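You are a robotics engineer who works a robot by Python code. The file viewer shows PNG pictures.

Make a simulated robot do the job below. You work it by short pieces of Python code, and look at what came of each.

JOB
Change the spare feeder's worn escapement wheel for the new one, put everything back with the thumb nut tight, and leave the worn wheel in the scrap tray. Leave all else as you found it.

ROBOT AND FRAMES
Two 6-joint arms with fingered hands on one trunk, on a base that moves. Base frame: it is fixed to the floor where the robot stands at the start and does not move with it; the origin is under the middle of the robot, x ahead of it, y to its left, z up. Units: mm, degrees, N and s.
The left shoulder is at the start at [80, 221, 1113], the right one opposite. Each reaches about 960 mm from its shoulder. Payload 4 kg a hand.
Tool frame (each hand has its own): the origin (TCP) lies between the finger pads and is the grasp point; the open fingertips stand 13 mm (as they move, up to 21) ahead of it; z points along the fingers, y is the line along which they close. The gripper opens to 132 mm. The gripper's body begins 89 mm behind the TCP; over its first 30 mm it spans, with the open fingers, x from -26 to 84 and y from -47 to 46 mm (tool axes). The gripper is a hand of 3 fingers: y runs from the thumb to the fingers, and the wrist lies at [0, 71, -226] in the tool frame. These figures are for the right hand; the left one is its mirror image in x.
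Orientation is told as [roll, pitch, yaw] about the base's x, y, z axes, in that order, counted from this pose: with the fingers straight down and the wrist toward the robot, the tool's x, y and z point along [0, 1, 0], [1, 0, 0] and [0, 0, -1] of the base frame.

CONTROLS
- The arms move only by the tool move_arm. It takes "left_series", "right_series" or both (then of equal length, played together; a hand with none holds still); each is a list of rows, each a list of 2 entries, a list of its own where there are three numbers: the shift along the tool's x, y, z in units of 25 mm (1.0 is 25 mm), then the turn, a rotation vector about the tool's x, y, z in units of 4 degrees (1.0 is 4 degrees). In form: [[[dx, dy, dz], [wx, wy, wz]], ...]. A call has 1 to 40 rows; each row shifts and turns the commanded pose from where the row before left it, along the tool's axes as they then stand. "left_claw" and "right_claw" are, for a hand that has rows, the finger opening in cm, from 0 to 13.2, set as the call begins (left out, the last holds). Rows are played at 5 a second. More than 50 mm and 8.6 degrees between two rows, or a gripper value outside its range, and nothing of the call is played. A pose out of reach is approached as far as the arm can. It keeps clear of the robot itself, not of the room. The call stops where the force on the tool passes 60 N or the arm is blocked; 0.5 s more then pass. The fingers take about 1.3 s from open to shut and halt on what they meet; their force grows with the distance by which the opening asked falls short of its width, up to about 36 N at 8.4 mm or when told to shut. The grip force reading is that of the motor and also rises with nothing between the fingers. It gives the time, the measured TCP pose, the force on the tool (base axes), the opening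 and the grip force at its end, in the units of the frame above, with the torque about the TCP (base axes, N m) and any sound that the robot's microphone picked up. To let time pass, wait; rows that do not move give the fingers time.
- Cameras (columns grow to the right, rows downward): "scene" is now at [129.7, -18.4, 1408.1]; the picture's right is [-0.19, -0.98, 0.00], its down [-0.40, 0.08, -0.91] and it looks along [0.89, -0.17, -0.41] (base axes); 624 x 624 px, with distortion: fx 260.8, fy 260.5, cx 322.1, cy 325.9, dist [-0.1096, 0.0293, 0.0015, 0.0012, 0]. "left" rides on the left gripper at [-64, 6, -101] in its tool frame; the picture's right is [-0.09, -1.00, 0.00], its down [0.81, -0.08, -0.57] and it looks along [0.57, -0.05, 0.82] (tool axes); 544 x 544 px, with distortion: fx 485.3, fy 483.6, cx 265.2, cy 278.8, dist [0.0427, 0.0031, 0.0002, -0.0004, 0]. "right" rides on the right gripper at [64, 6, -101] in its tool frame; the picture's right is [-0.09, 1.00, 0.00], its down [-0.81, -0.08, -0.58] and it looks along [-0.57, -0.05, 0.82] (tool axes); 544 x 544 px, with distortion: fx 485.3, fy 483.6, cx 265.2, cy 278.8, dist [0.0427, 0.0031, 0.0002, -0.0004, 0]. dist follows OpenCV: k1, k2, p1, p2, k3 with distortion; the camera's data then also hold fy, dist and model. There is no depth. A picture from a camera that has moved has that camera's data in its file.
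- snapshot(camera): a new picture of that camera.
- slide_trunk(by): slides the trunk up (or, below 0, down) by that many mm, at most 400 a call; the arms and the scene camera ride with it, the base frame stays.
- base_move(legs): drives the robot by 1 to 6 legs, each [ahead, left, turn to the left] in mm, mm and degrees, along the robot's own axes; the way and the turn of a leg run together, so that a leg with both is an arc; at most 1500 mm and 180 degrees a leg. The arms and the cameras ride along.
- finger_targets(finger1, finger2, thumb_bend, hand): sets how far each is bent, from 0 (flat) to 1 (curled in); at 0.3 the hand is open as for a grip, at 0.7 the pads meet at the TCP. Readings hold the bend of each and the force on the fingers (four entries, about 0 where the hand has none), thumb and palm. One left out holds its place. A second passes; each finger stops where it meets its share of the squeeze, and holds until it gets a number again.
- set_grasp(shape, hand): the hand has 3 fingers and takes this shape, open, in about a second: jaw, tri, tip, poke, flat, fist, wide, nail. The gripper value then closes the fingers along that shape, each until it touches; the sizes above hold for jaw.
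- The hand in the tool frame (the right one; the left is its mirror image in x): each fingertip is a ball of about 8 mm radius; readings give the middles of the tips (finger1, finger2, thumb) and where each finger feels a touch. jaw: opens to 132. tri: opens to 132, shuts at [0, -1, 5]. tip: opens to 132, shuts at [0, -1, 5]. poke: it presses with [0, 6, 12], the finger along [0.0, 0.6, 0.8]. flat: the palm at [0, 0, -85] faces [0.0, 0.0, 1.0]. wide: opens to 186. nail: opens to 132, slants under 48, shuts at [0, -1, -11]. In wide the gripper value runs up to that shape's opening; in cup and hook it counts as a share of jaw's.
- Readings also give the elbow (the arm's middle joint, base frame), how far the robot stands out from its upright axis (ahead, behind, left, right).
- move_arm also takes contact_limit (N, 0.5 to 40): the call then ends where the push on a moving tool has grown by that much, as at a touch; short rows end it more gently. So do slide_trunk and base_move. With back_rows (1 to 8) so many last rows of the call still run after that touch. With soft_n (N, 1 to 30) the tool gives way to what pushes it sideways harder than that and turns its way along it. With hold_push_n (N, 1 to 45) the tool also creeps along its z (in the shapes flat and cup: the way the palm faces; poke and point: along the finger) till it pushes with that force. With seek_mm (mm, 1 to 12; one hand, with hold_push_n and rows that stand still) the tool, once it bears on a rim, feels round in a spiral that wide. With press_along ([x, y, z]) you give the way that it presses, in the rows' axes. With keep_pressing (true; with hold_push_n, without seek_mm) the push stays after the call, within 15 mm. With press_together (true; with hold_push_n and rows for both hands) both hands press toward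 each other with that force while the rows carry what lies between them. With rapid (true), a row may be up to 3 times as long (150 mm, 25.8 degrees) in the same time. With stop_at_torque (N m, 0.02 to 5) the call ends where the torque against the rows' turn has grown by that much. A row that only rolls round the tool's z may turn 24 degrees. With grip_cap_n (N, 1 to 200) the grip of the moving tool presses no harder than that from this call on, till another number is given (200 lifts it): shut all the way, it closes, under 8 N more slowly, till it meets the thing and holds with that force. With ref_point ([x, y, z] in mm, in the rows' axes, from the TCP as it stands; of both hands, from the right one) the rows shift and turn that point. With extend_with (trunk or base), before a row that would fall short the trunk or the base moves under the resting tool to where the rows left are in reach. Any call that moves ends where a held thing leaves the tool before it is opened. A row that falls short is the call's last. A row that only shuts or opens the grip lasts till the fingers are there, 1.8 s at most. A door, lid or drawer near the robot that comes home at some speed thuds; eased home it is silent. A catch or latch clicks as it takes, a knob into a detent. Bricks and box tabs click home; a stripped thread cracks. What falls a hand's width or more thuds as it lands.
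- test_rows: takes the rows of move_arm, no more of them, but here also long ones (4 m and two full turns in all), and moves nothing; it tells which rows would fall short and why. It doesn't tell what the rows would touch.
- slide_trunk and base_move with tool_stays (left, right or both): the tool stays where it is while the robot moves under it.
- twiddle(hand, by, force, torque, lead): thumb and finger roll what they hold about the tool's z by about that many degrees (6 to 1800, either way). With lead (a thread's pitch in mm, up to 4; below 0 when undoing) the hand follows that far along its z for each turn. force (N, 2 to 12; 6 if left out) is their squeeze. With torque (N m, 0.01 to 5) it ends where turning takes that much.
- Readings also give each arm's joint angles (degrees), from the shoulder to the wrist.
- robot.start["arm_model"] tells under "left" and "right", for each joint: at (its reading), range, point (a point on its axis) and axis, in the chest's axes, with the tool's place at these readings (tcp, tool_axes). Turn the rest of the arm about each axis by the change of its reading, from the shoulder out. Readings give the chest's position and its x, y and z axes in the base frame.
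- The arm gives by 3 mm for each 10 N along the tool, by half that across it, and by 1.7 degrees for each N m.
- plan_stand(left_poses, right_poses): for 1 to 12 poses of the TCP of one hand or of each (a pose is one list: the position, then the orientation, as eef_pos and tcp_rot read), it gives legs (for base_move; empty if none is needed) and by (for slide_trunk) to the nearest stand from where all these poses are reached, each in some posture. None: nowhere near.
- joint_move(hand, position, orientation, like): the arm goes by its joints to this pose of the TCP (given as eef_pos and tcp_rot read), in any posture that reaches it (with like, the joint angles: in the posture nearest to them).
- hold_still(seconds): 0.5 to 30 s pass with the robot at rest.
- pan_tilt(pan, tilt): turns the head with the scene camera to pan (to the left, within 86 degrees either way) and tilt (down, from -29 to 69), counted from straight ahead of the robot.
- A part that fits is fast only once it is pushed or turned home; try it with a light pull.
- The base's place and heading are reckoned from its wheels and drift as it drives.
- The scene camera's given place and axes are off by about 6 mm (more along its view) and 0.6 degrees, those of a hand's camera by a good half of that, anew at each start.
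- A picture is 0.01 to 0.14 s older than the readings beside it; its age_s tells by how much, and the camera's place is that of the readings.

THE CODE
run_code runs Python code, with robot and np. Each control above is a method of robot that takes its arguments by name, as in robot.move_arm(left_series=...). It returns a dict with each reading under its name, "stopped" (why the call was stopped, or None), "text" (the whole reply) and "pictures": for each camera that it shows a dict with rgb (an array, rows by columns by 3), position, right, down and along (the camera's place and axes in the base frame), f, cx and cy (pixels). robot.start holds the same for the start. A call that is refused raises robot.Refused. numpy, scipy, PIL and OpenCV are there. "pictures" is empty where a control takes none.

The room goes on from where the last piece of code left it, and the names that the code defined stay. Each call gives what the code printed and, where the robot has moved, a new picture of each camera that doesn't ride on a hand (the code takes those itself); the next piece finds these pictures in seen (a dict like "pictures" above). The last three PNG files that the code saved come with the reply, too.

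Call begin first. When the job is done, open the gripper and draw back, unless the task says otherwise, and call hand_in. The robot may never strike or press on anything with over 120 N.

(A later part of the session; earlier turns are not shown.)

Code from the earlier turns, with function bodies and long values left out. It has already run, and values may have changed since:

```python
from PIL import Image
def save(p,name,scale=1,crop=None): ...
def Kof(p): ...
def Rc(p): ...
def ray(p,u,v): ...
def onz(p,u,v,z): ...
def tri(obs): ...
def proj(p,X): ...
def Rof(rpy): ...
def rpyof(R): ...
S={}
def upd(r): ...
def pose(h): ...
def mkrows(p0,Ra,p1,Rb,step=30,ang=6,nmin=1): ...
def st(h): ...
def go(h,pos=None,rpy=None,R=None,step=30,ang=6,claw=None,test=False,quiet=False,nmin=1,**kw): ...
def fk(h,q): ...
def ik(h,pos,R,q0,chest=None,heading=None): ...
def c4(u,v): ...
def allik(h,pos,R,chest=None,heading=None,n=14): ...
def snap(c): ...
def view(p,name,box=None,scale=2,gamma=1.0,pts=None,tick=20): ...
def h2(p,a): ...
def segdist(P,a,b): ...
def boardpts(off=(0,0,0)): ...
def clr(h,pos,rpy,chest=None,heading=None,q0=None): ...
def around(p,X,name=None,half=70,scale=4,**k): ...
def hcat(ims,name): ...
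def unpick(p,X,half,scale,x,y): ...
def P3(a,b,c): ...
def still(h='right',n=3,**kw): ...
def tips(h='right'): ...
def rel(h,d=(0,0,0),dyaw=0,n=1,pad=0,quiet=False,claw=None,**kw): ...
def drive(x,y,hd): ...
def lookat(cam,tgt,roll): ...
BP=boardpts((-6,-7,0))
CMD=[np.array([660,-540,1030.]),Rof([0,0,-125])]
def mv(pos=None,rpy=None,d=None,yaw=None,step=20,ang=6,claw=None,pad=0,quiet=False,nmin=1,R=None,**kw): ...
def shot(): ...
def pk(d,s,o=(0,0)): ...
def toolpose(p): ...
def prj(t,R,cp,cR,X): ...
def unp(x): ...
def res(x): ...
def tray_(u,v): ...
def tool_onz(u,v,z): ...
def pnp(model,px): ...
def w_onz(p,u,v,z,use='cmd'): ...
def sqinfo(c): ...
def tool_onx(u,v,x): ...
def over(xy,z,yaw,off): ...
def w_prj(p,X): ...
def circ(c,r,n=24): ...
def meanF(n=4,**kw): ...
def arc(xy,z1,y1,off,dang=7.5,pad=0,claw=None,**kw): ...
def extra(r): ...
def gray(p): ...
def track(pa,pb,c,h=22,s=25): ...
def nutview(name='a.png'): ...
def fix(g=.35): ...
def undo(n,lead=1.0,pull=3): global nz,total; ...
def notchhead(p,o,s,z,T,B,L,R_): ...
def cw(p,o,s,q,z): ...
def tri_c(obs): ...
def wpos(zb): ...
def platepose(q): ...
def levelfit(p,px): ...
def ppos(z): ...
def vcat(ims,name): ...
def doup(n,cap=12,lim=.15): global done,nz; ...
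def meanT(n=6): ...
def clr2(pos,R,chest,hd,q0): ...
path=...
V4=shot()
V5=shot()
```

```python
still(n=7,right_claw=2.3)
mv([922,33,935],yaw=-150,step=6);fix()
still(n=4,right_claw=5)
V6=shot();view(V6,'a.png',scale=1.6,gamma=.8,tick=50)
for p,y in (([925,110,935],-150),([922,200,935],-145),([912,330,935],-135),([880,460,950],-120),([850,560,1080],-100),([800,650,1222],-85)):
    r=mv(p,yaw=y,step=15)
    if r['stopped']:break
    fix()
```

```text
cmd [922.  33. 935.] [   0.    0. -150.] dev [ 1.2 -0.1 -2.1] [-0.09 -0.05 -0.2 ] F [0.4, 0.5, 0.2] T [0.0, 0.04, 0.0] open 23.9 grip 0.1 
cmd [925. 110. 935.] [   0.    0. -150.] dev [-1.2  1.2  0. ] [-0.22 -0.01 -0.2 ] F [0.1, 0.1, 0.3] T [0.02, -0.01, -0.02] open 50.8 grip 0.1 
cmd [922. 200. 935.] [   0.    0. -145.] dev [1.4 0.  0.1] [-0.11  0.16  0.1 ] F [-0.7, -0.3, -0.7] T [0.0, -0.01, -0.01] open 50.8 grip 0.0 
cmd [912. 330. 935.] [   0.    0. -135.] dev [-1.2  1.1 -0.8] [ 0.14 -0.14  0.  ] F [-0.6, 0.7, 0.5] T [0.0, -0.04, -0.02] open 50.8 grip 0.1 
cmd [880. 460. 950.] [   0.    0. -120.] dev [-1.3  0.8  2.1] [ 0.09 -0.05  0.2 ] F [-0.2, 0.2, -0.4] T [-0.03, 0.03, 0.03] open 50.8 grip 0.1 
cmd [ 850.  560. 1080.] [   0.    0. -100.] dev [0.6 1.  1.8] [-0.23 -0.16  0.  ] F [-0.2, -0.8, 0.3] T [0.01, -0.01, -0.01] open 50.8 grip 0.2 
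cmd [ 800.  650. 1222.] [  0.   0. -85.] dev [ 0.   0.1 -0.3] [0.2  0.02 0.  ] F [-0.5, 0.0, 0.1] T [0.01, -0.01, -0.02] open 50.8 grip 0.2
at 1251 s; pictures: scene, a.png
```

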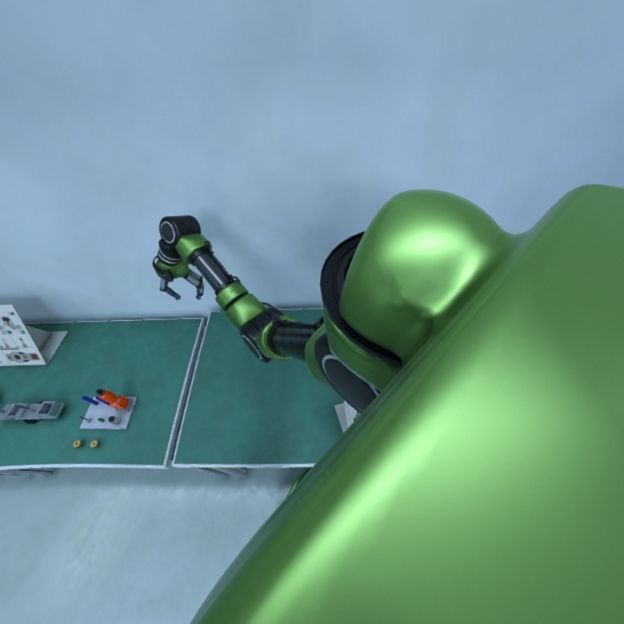

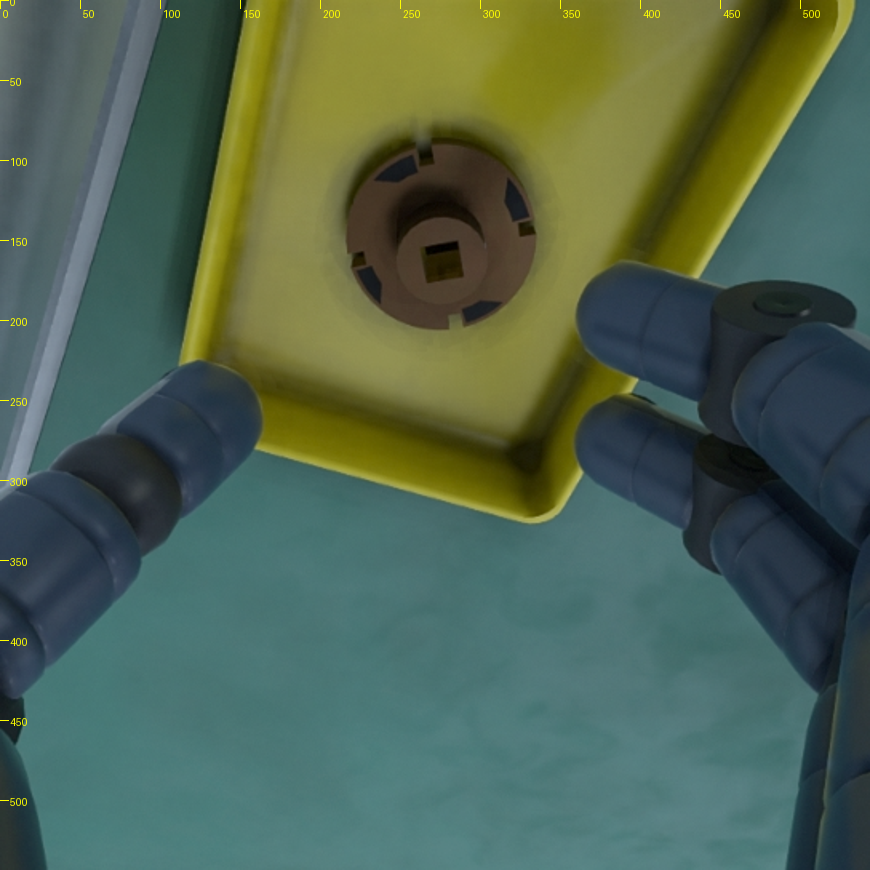

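```python
drive(60,245,55)
r=upd(robot.base_move(legs=[[0,0,-55]]));print(r['stopped'],S['robot x, y, heading']);st('right')
drive(70,-180,0); st('right'); st('left')
upd(robot.pan_tilt(pan=0,tilt=58));H7=snap('scene')
view(H7,'a.png',(180,250,430,460),scale=4.5,pts=proj(H7,[[488,191,1121],[577,-222,1121],[877,-31,880],[873,90,880],[753,-287,963],[755,-249,950]]))
for cam in ([700,-470,975],[600,-410,985]):
  for roll in (60,90,120,150,180,210,240,270):
    p,rp=lookat(cam,[753,-270,945],roll)
    q,e,pts=ik('right',p,Rof(rp),S['right_joint angles'],chest=[S['chest position'][0],S['chest position'][1],1445],heading=0)
    print(cam,roll,p,np.round(rp),q,round(e,1),'wrist',pts[5],'clr',round(min(segdist(BP,pts[3],pts[5]),segdist(BP,pts[5],p))))
```

```text
base [59.4, 244.2, 55.0] None
None [56.1, 239.6, 0.7]
right pos [ 771.6  -64.3 1220.9] rot [   0.     0.  -139.2] F [-0.1, -0.8, 0.4] T [0.02, 0.01, 0.0] open 50.8 grip 0.1 stopped None
base [73.6, -183.1, -0.0] None
right pos [ 778.9 -500.7 1220.9] rot [   0.    0. -140.] F [1.0, 0.0, -0.4] T [-0.04, 0.04, 0.0] open 50.8 grip 0.0 stopped None
left pos [144.8 369.9 938.6] rot [  9.9 -25.6  65.7] F [0.9, 0.3, -0.7] T [-0.01, 0.01, 0.01] open 132.1 grip 0.1 stopped None
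[700, -470, 975] 60 [ 733.95 -356.5   960.68] [106.  54. -32.] [  16.16   33.59    0.     12.1   121.01 -113.84    5.51] 23.6 wrist [ 592.35 -530.84  889.03] clr 247
[700, -470, 975] 90 [ 734.75 -357.04  958.45] [ 56.  78. -84.] [ 15.19  14.52   0.    50.91 130.86 -82.48  42.79] 0.0 wrist [ 564.18 -515.25  916.21] clr 244
[700, -470, 975] 120 [ 734.33 -357.29  956.08] [ -31.   62. -172.] [ 13.81   5.88   0.    74.84 117.47 -51.53  79.54] 0.0 wrist [ 548.65 -500.85  984.64] clr 232
[700, -470, 975] 150 [ 732.82 -357.17  954.18] [-43.  33. 174.] [ 12.51   6.98   0.    85.06  76.85 -39.63 136.64] 0.0 wrist [ 568.95 -495.93 1053.14] clr 229
[700, -470, 975] 180 [ 730.61 -356.72  953.28] [-47.   4. 169.] [ 13.83  16.1    0.    77.32  53.91 -52.2  172.  ] 30.4 wrist [ 622.69 -519.25 1079.33] clr 242
[700, -470, 975] 210 [ 728.3  -356.06  953.62] [-47. -26. 165.] [ 13.86  57.64   0.     2.    54.56 -53.74 172.  ] 70.1 wrist [ 747.81 -550.4  1072.65] clr 245
[700, -470, 975] 240 [ 726.5  -355.36  955.1 ] [-45. -56. 159.] [ 17.63  53.74   0.     2.    57.3  -63.16 172.  ] 145.3 wrist [ 711.33 -581.05 1031.65] clr 243
[700, -470, 975] 270 [ 725.71 -354.82  957.32] [ -5. -83. 115.] [ 20.52  50.09   0.     2.    56.98 -72.35 172.  ] 270.0 wrist [ 675.92 -599.32  995.11] clr 241
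[600, -410, 985] 60 [ 689.3  -333.36  965.19] [102.  53. -68.] [  2.89   1.58   0.    60.81 145.66 -76.98  -8.65] 0.0 wrist [ 486.52 -420.44  880.32] clr 167
[600, -410, 985] 90 [ 689.6  -334.32  962.98] [  52.   75. -120.] [ -3.32  -6.95   0.    79.78 164.   -48.58   3.8 ] 8.4 wrist [ 460.42 -385.77  932.17] clr 134
[600, -410, 985] 120 [ 689.04 -334.38  960.62] [-26.  61. 160.] [ -9.3  -10.16   0.    94.32  26.49  20.91 165.57] 0.0 wrist [ 456.36 -353.83  997.77] clr 111
[600, -410, 985] 150 [ 687.76 -333.52  958.74] [-40.  33. 143.] [ -7.87  -8.09   0.   103.78 134.07  20.36  79.31] 0.0 wrist [ 478.44 -358.56 1065.81] clr 119
[600, -410, 985] 180 [ 686.11 -331.98  957.85] [-44.   4. 136.] [  8.36  -5.63   0.    89.7   63.56 -14.56 172.  ] 125.8 wrist [ 486.52 -452.59  996.27] clr 173
[600, -410, 985] 210 [ 684.54 -330.16  958.18] [-44. -26. 131.] [ 11.55   5.32   0.    66.1   83.34 -24.43 172.  ] 199.1 wrist [ 529.89 -480.59  931.55] clr 192
[600, -410, 985] 240 [ 683.46 -328.56  959.65] [-40. -55. 122.] [ 16.06  41.65   0.     2.    87.96 -44.84 172.  ] 205.1 wrist [ 620.29 -538.08  917.93] clr 194
[600, -410, 985] 270 [ 683.16 -327.6   961.86] [  7. -81.  71.] [ 13.81  34.36   0.     2.   103.98 -49.85 172.  ] 276.2 wrist [ 556.43 -502.69  860.35] clr 192
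at 1260 s; pictures: scene, a.png
```

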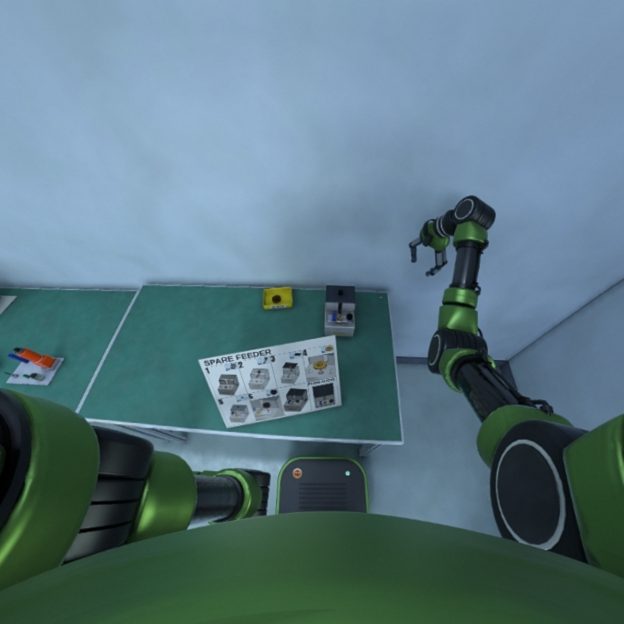

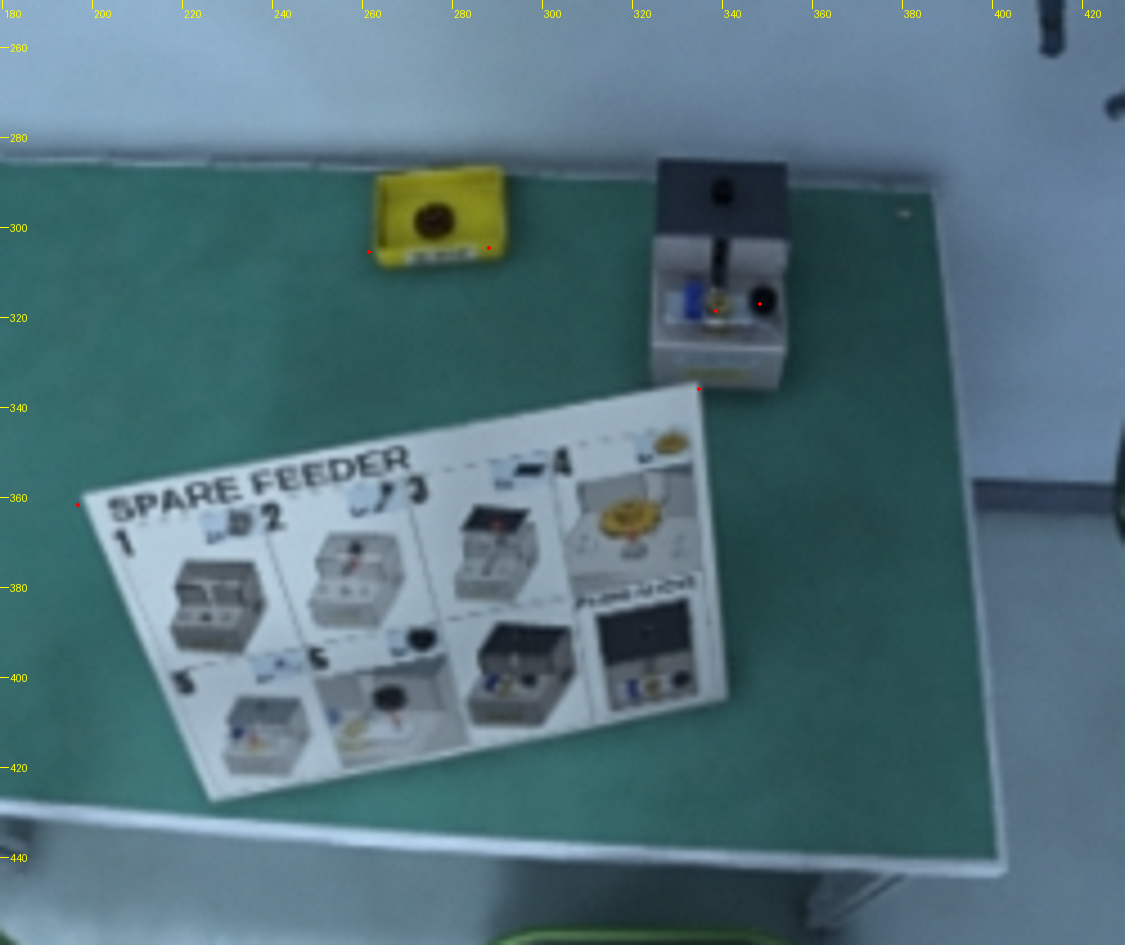

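```python
CMD[0],CMD[1]=pose('right')
mv([740,-520,1150],yaw=-140,step=20);fix()
upd(robot.slide_trunk(by=-130));CMD[0],CMD[1]=pose('right');st('right')
p,rp=lookat([690,-480,968],[753,-272,948],150);print(p,rp)
go('right',p+[-10,-70,50],rp,test=True)
mv(p+[-10,-70,50],rpy=rp,step=12,ang=4,claw=7);fix()
mv(p,rpy=rp,step=8,contact_limit=5,pad=2)
F1=shot()
u,v=w_prj(F1,[753,-272,948])[0]
im=Image.fromarray((255*(F1['rgb']/255.)**.7).astype(np.uint8)).resize((544*4,544*4),Image.BICUBIC).rotate(-150,center=(u*4,v*4),resample=Image.BICUBIC)
im.crop((u*4-600,v*4-400,u*4+600,v*4+400)).save('a.png')
```

```text
cmd [ 740. -520. 1150.] [   0.    0. -140.] dev [ 2.  -0.1 -1.2] [ 0.14 -0.01 -0.1 ] F [-0.3, -0.3, -0.2] T [-0.03, 0.02, -0.01] open 50.8 grip 0.1 
right pos [ 743.7 -520.1 1022.3] rot [   0.     0.1 -140.1] F [-0.3, 0.0, 0.6] T [0.01, 0.01, 0.02] open 50.8 grip 0.1 stopped None
[ 727.02 -367.51  953.34] [-46.63  33.72 170.45]
every row is in reach
right fingertips at the last pose, as now bent (base frame): [[694.0, -438.0, 972.0], [687.0, -420.0, 987.0], [745.0, -439.0, 1017.0]]
cmd [ 717.02 -437.51 1003.34] [-46.63  33.72 170.45] dev [-1.42  0.01 -1.54] [-0.5   0.21 -0.  ] F [0.0, 0.0, 0.3] T [-0.01, 0.02, 0.0] open 68.2 grip 0.1 
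cmd [ 727.02 -367.51  953.34] [-46.63  33.72 170.45] dev [-3.32  0.41 -1.84] [-0.16  0.25  0.02] F [0.0, -0.6, -0.8] T [-0.02, 0.01, -0.02] open 68.2 grip 0.0
at 1272 s; pictures: scene, a.png
```

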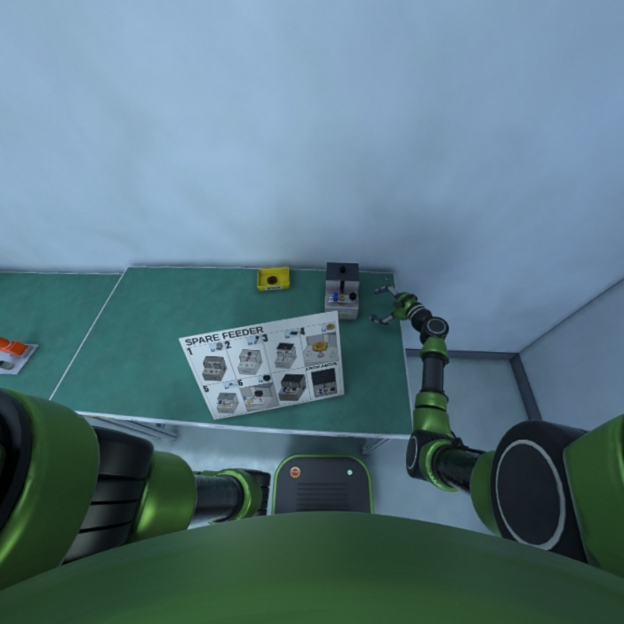

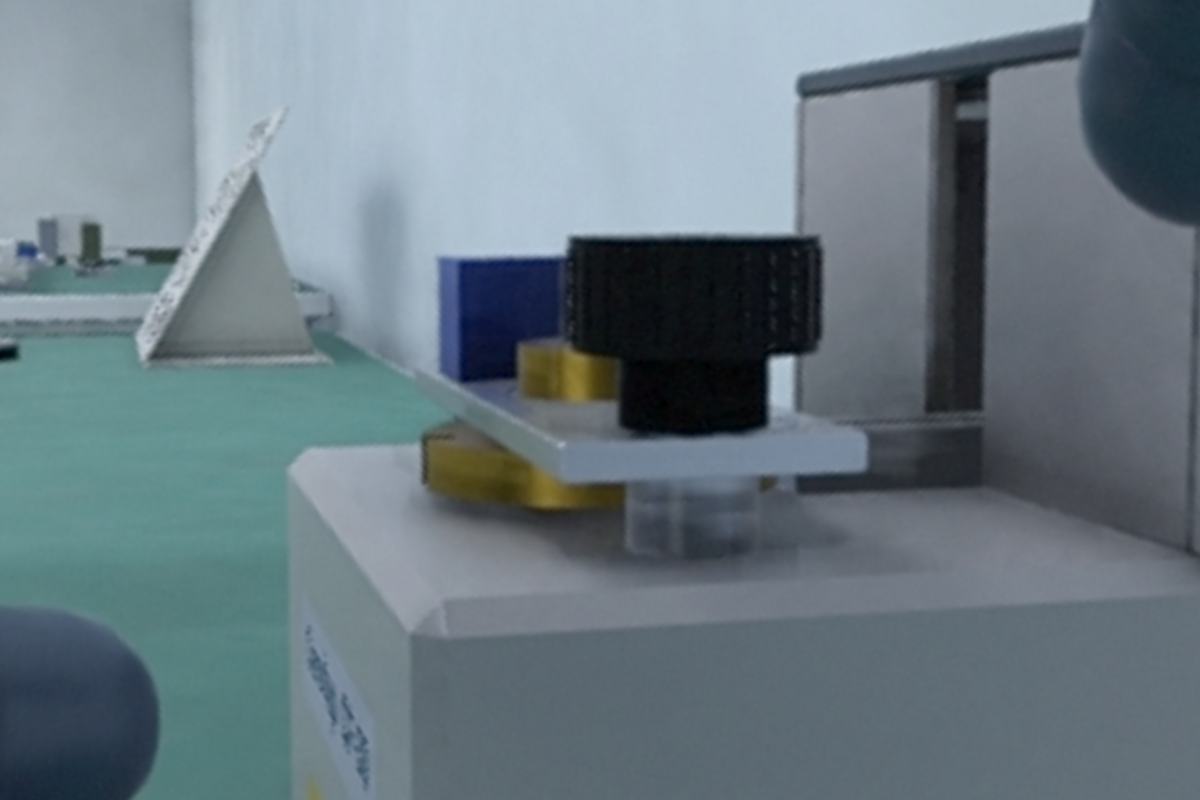

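```python
mv(d=(-15,-80,55),step=12)
mv([660,-600,1060],yaw=-140,step=15,ang=4)
upd(robot.set_grasp(shape='jaw',hand='right'))
still(n=5,right_claw=13.2,grip_cap_n=200)
upd(robot.slide_trunk(by=100));st('right');st('left')
upd(robot.hold_still(seconds=3))
H8=snap('scene');view(H8,'a.png',(180,240,430,450),scale=4.5)
```

```text
cmd [ 712.02 -447.51 1008.34] [-46.63  33.72 170.45] dev [-1.82  1.21 -3.14] [-0.16  0.25  0.02] F [0.4, -0.6, -0.3] T [-0.01, -0.01, -0.01] open 68.2 grip 0.1 
cmd [ 660. -600. 1060.] [   0.    0. -140.] dev [-1.7  1.  -1.5] [-0.22 -0.05  0.3 ] F [-0.5, 0.3, 0.3] T [-0.03, 0.01, -0.02] open 68.2 grip 0.1 
right pos [ 660.9 -598.5 1156.7] rot [   0.2   -0.2 -139.7] F [-0.3, 0.5, -0.3] T [0.02, -0.04, -0.01] open 131.5 grip 0.1 stopped None
left pos [144.5 368.9 909.7] rot [ 10.  -25.8  65.7] F [-0.1, 0.3, -0.1] T [0.01, -0.02, 0.0] open 132.1 grip 0.1 stopped None
at 1286 s; pictures: scene, a.png
```

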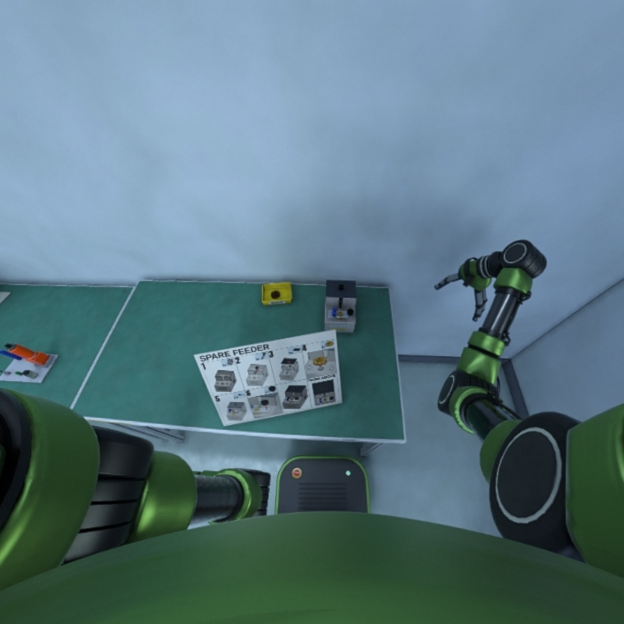

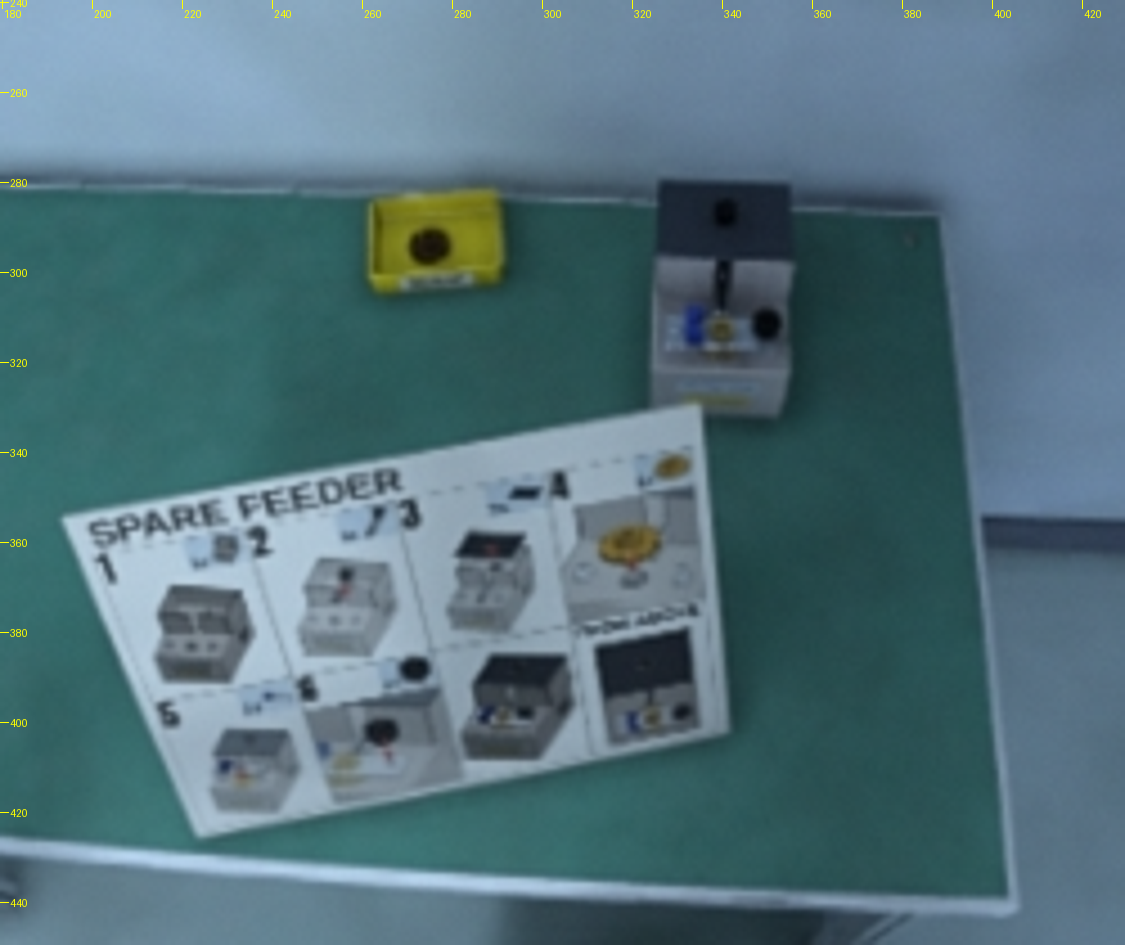

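Request:
hand_in()

```text
Handed in.
```

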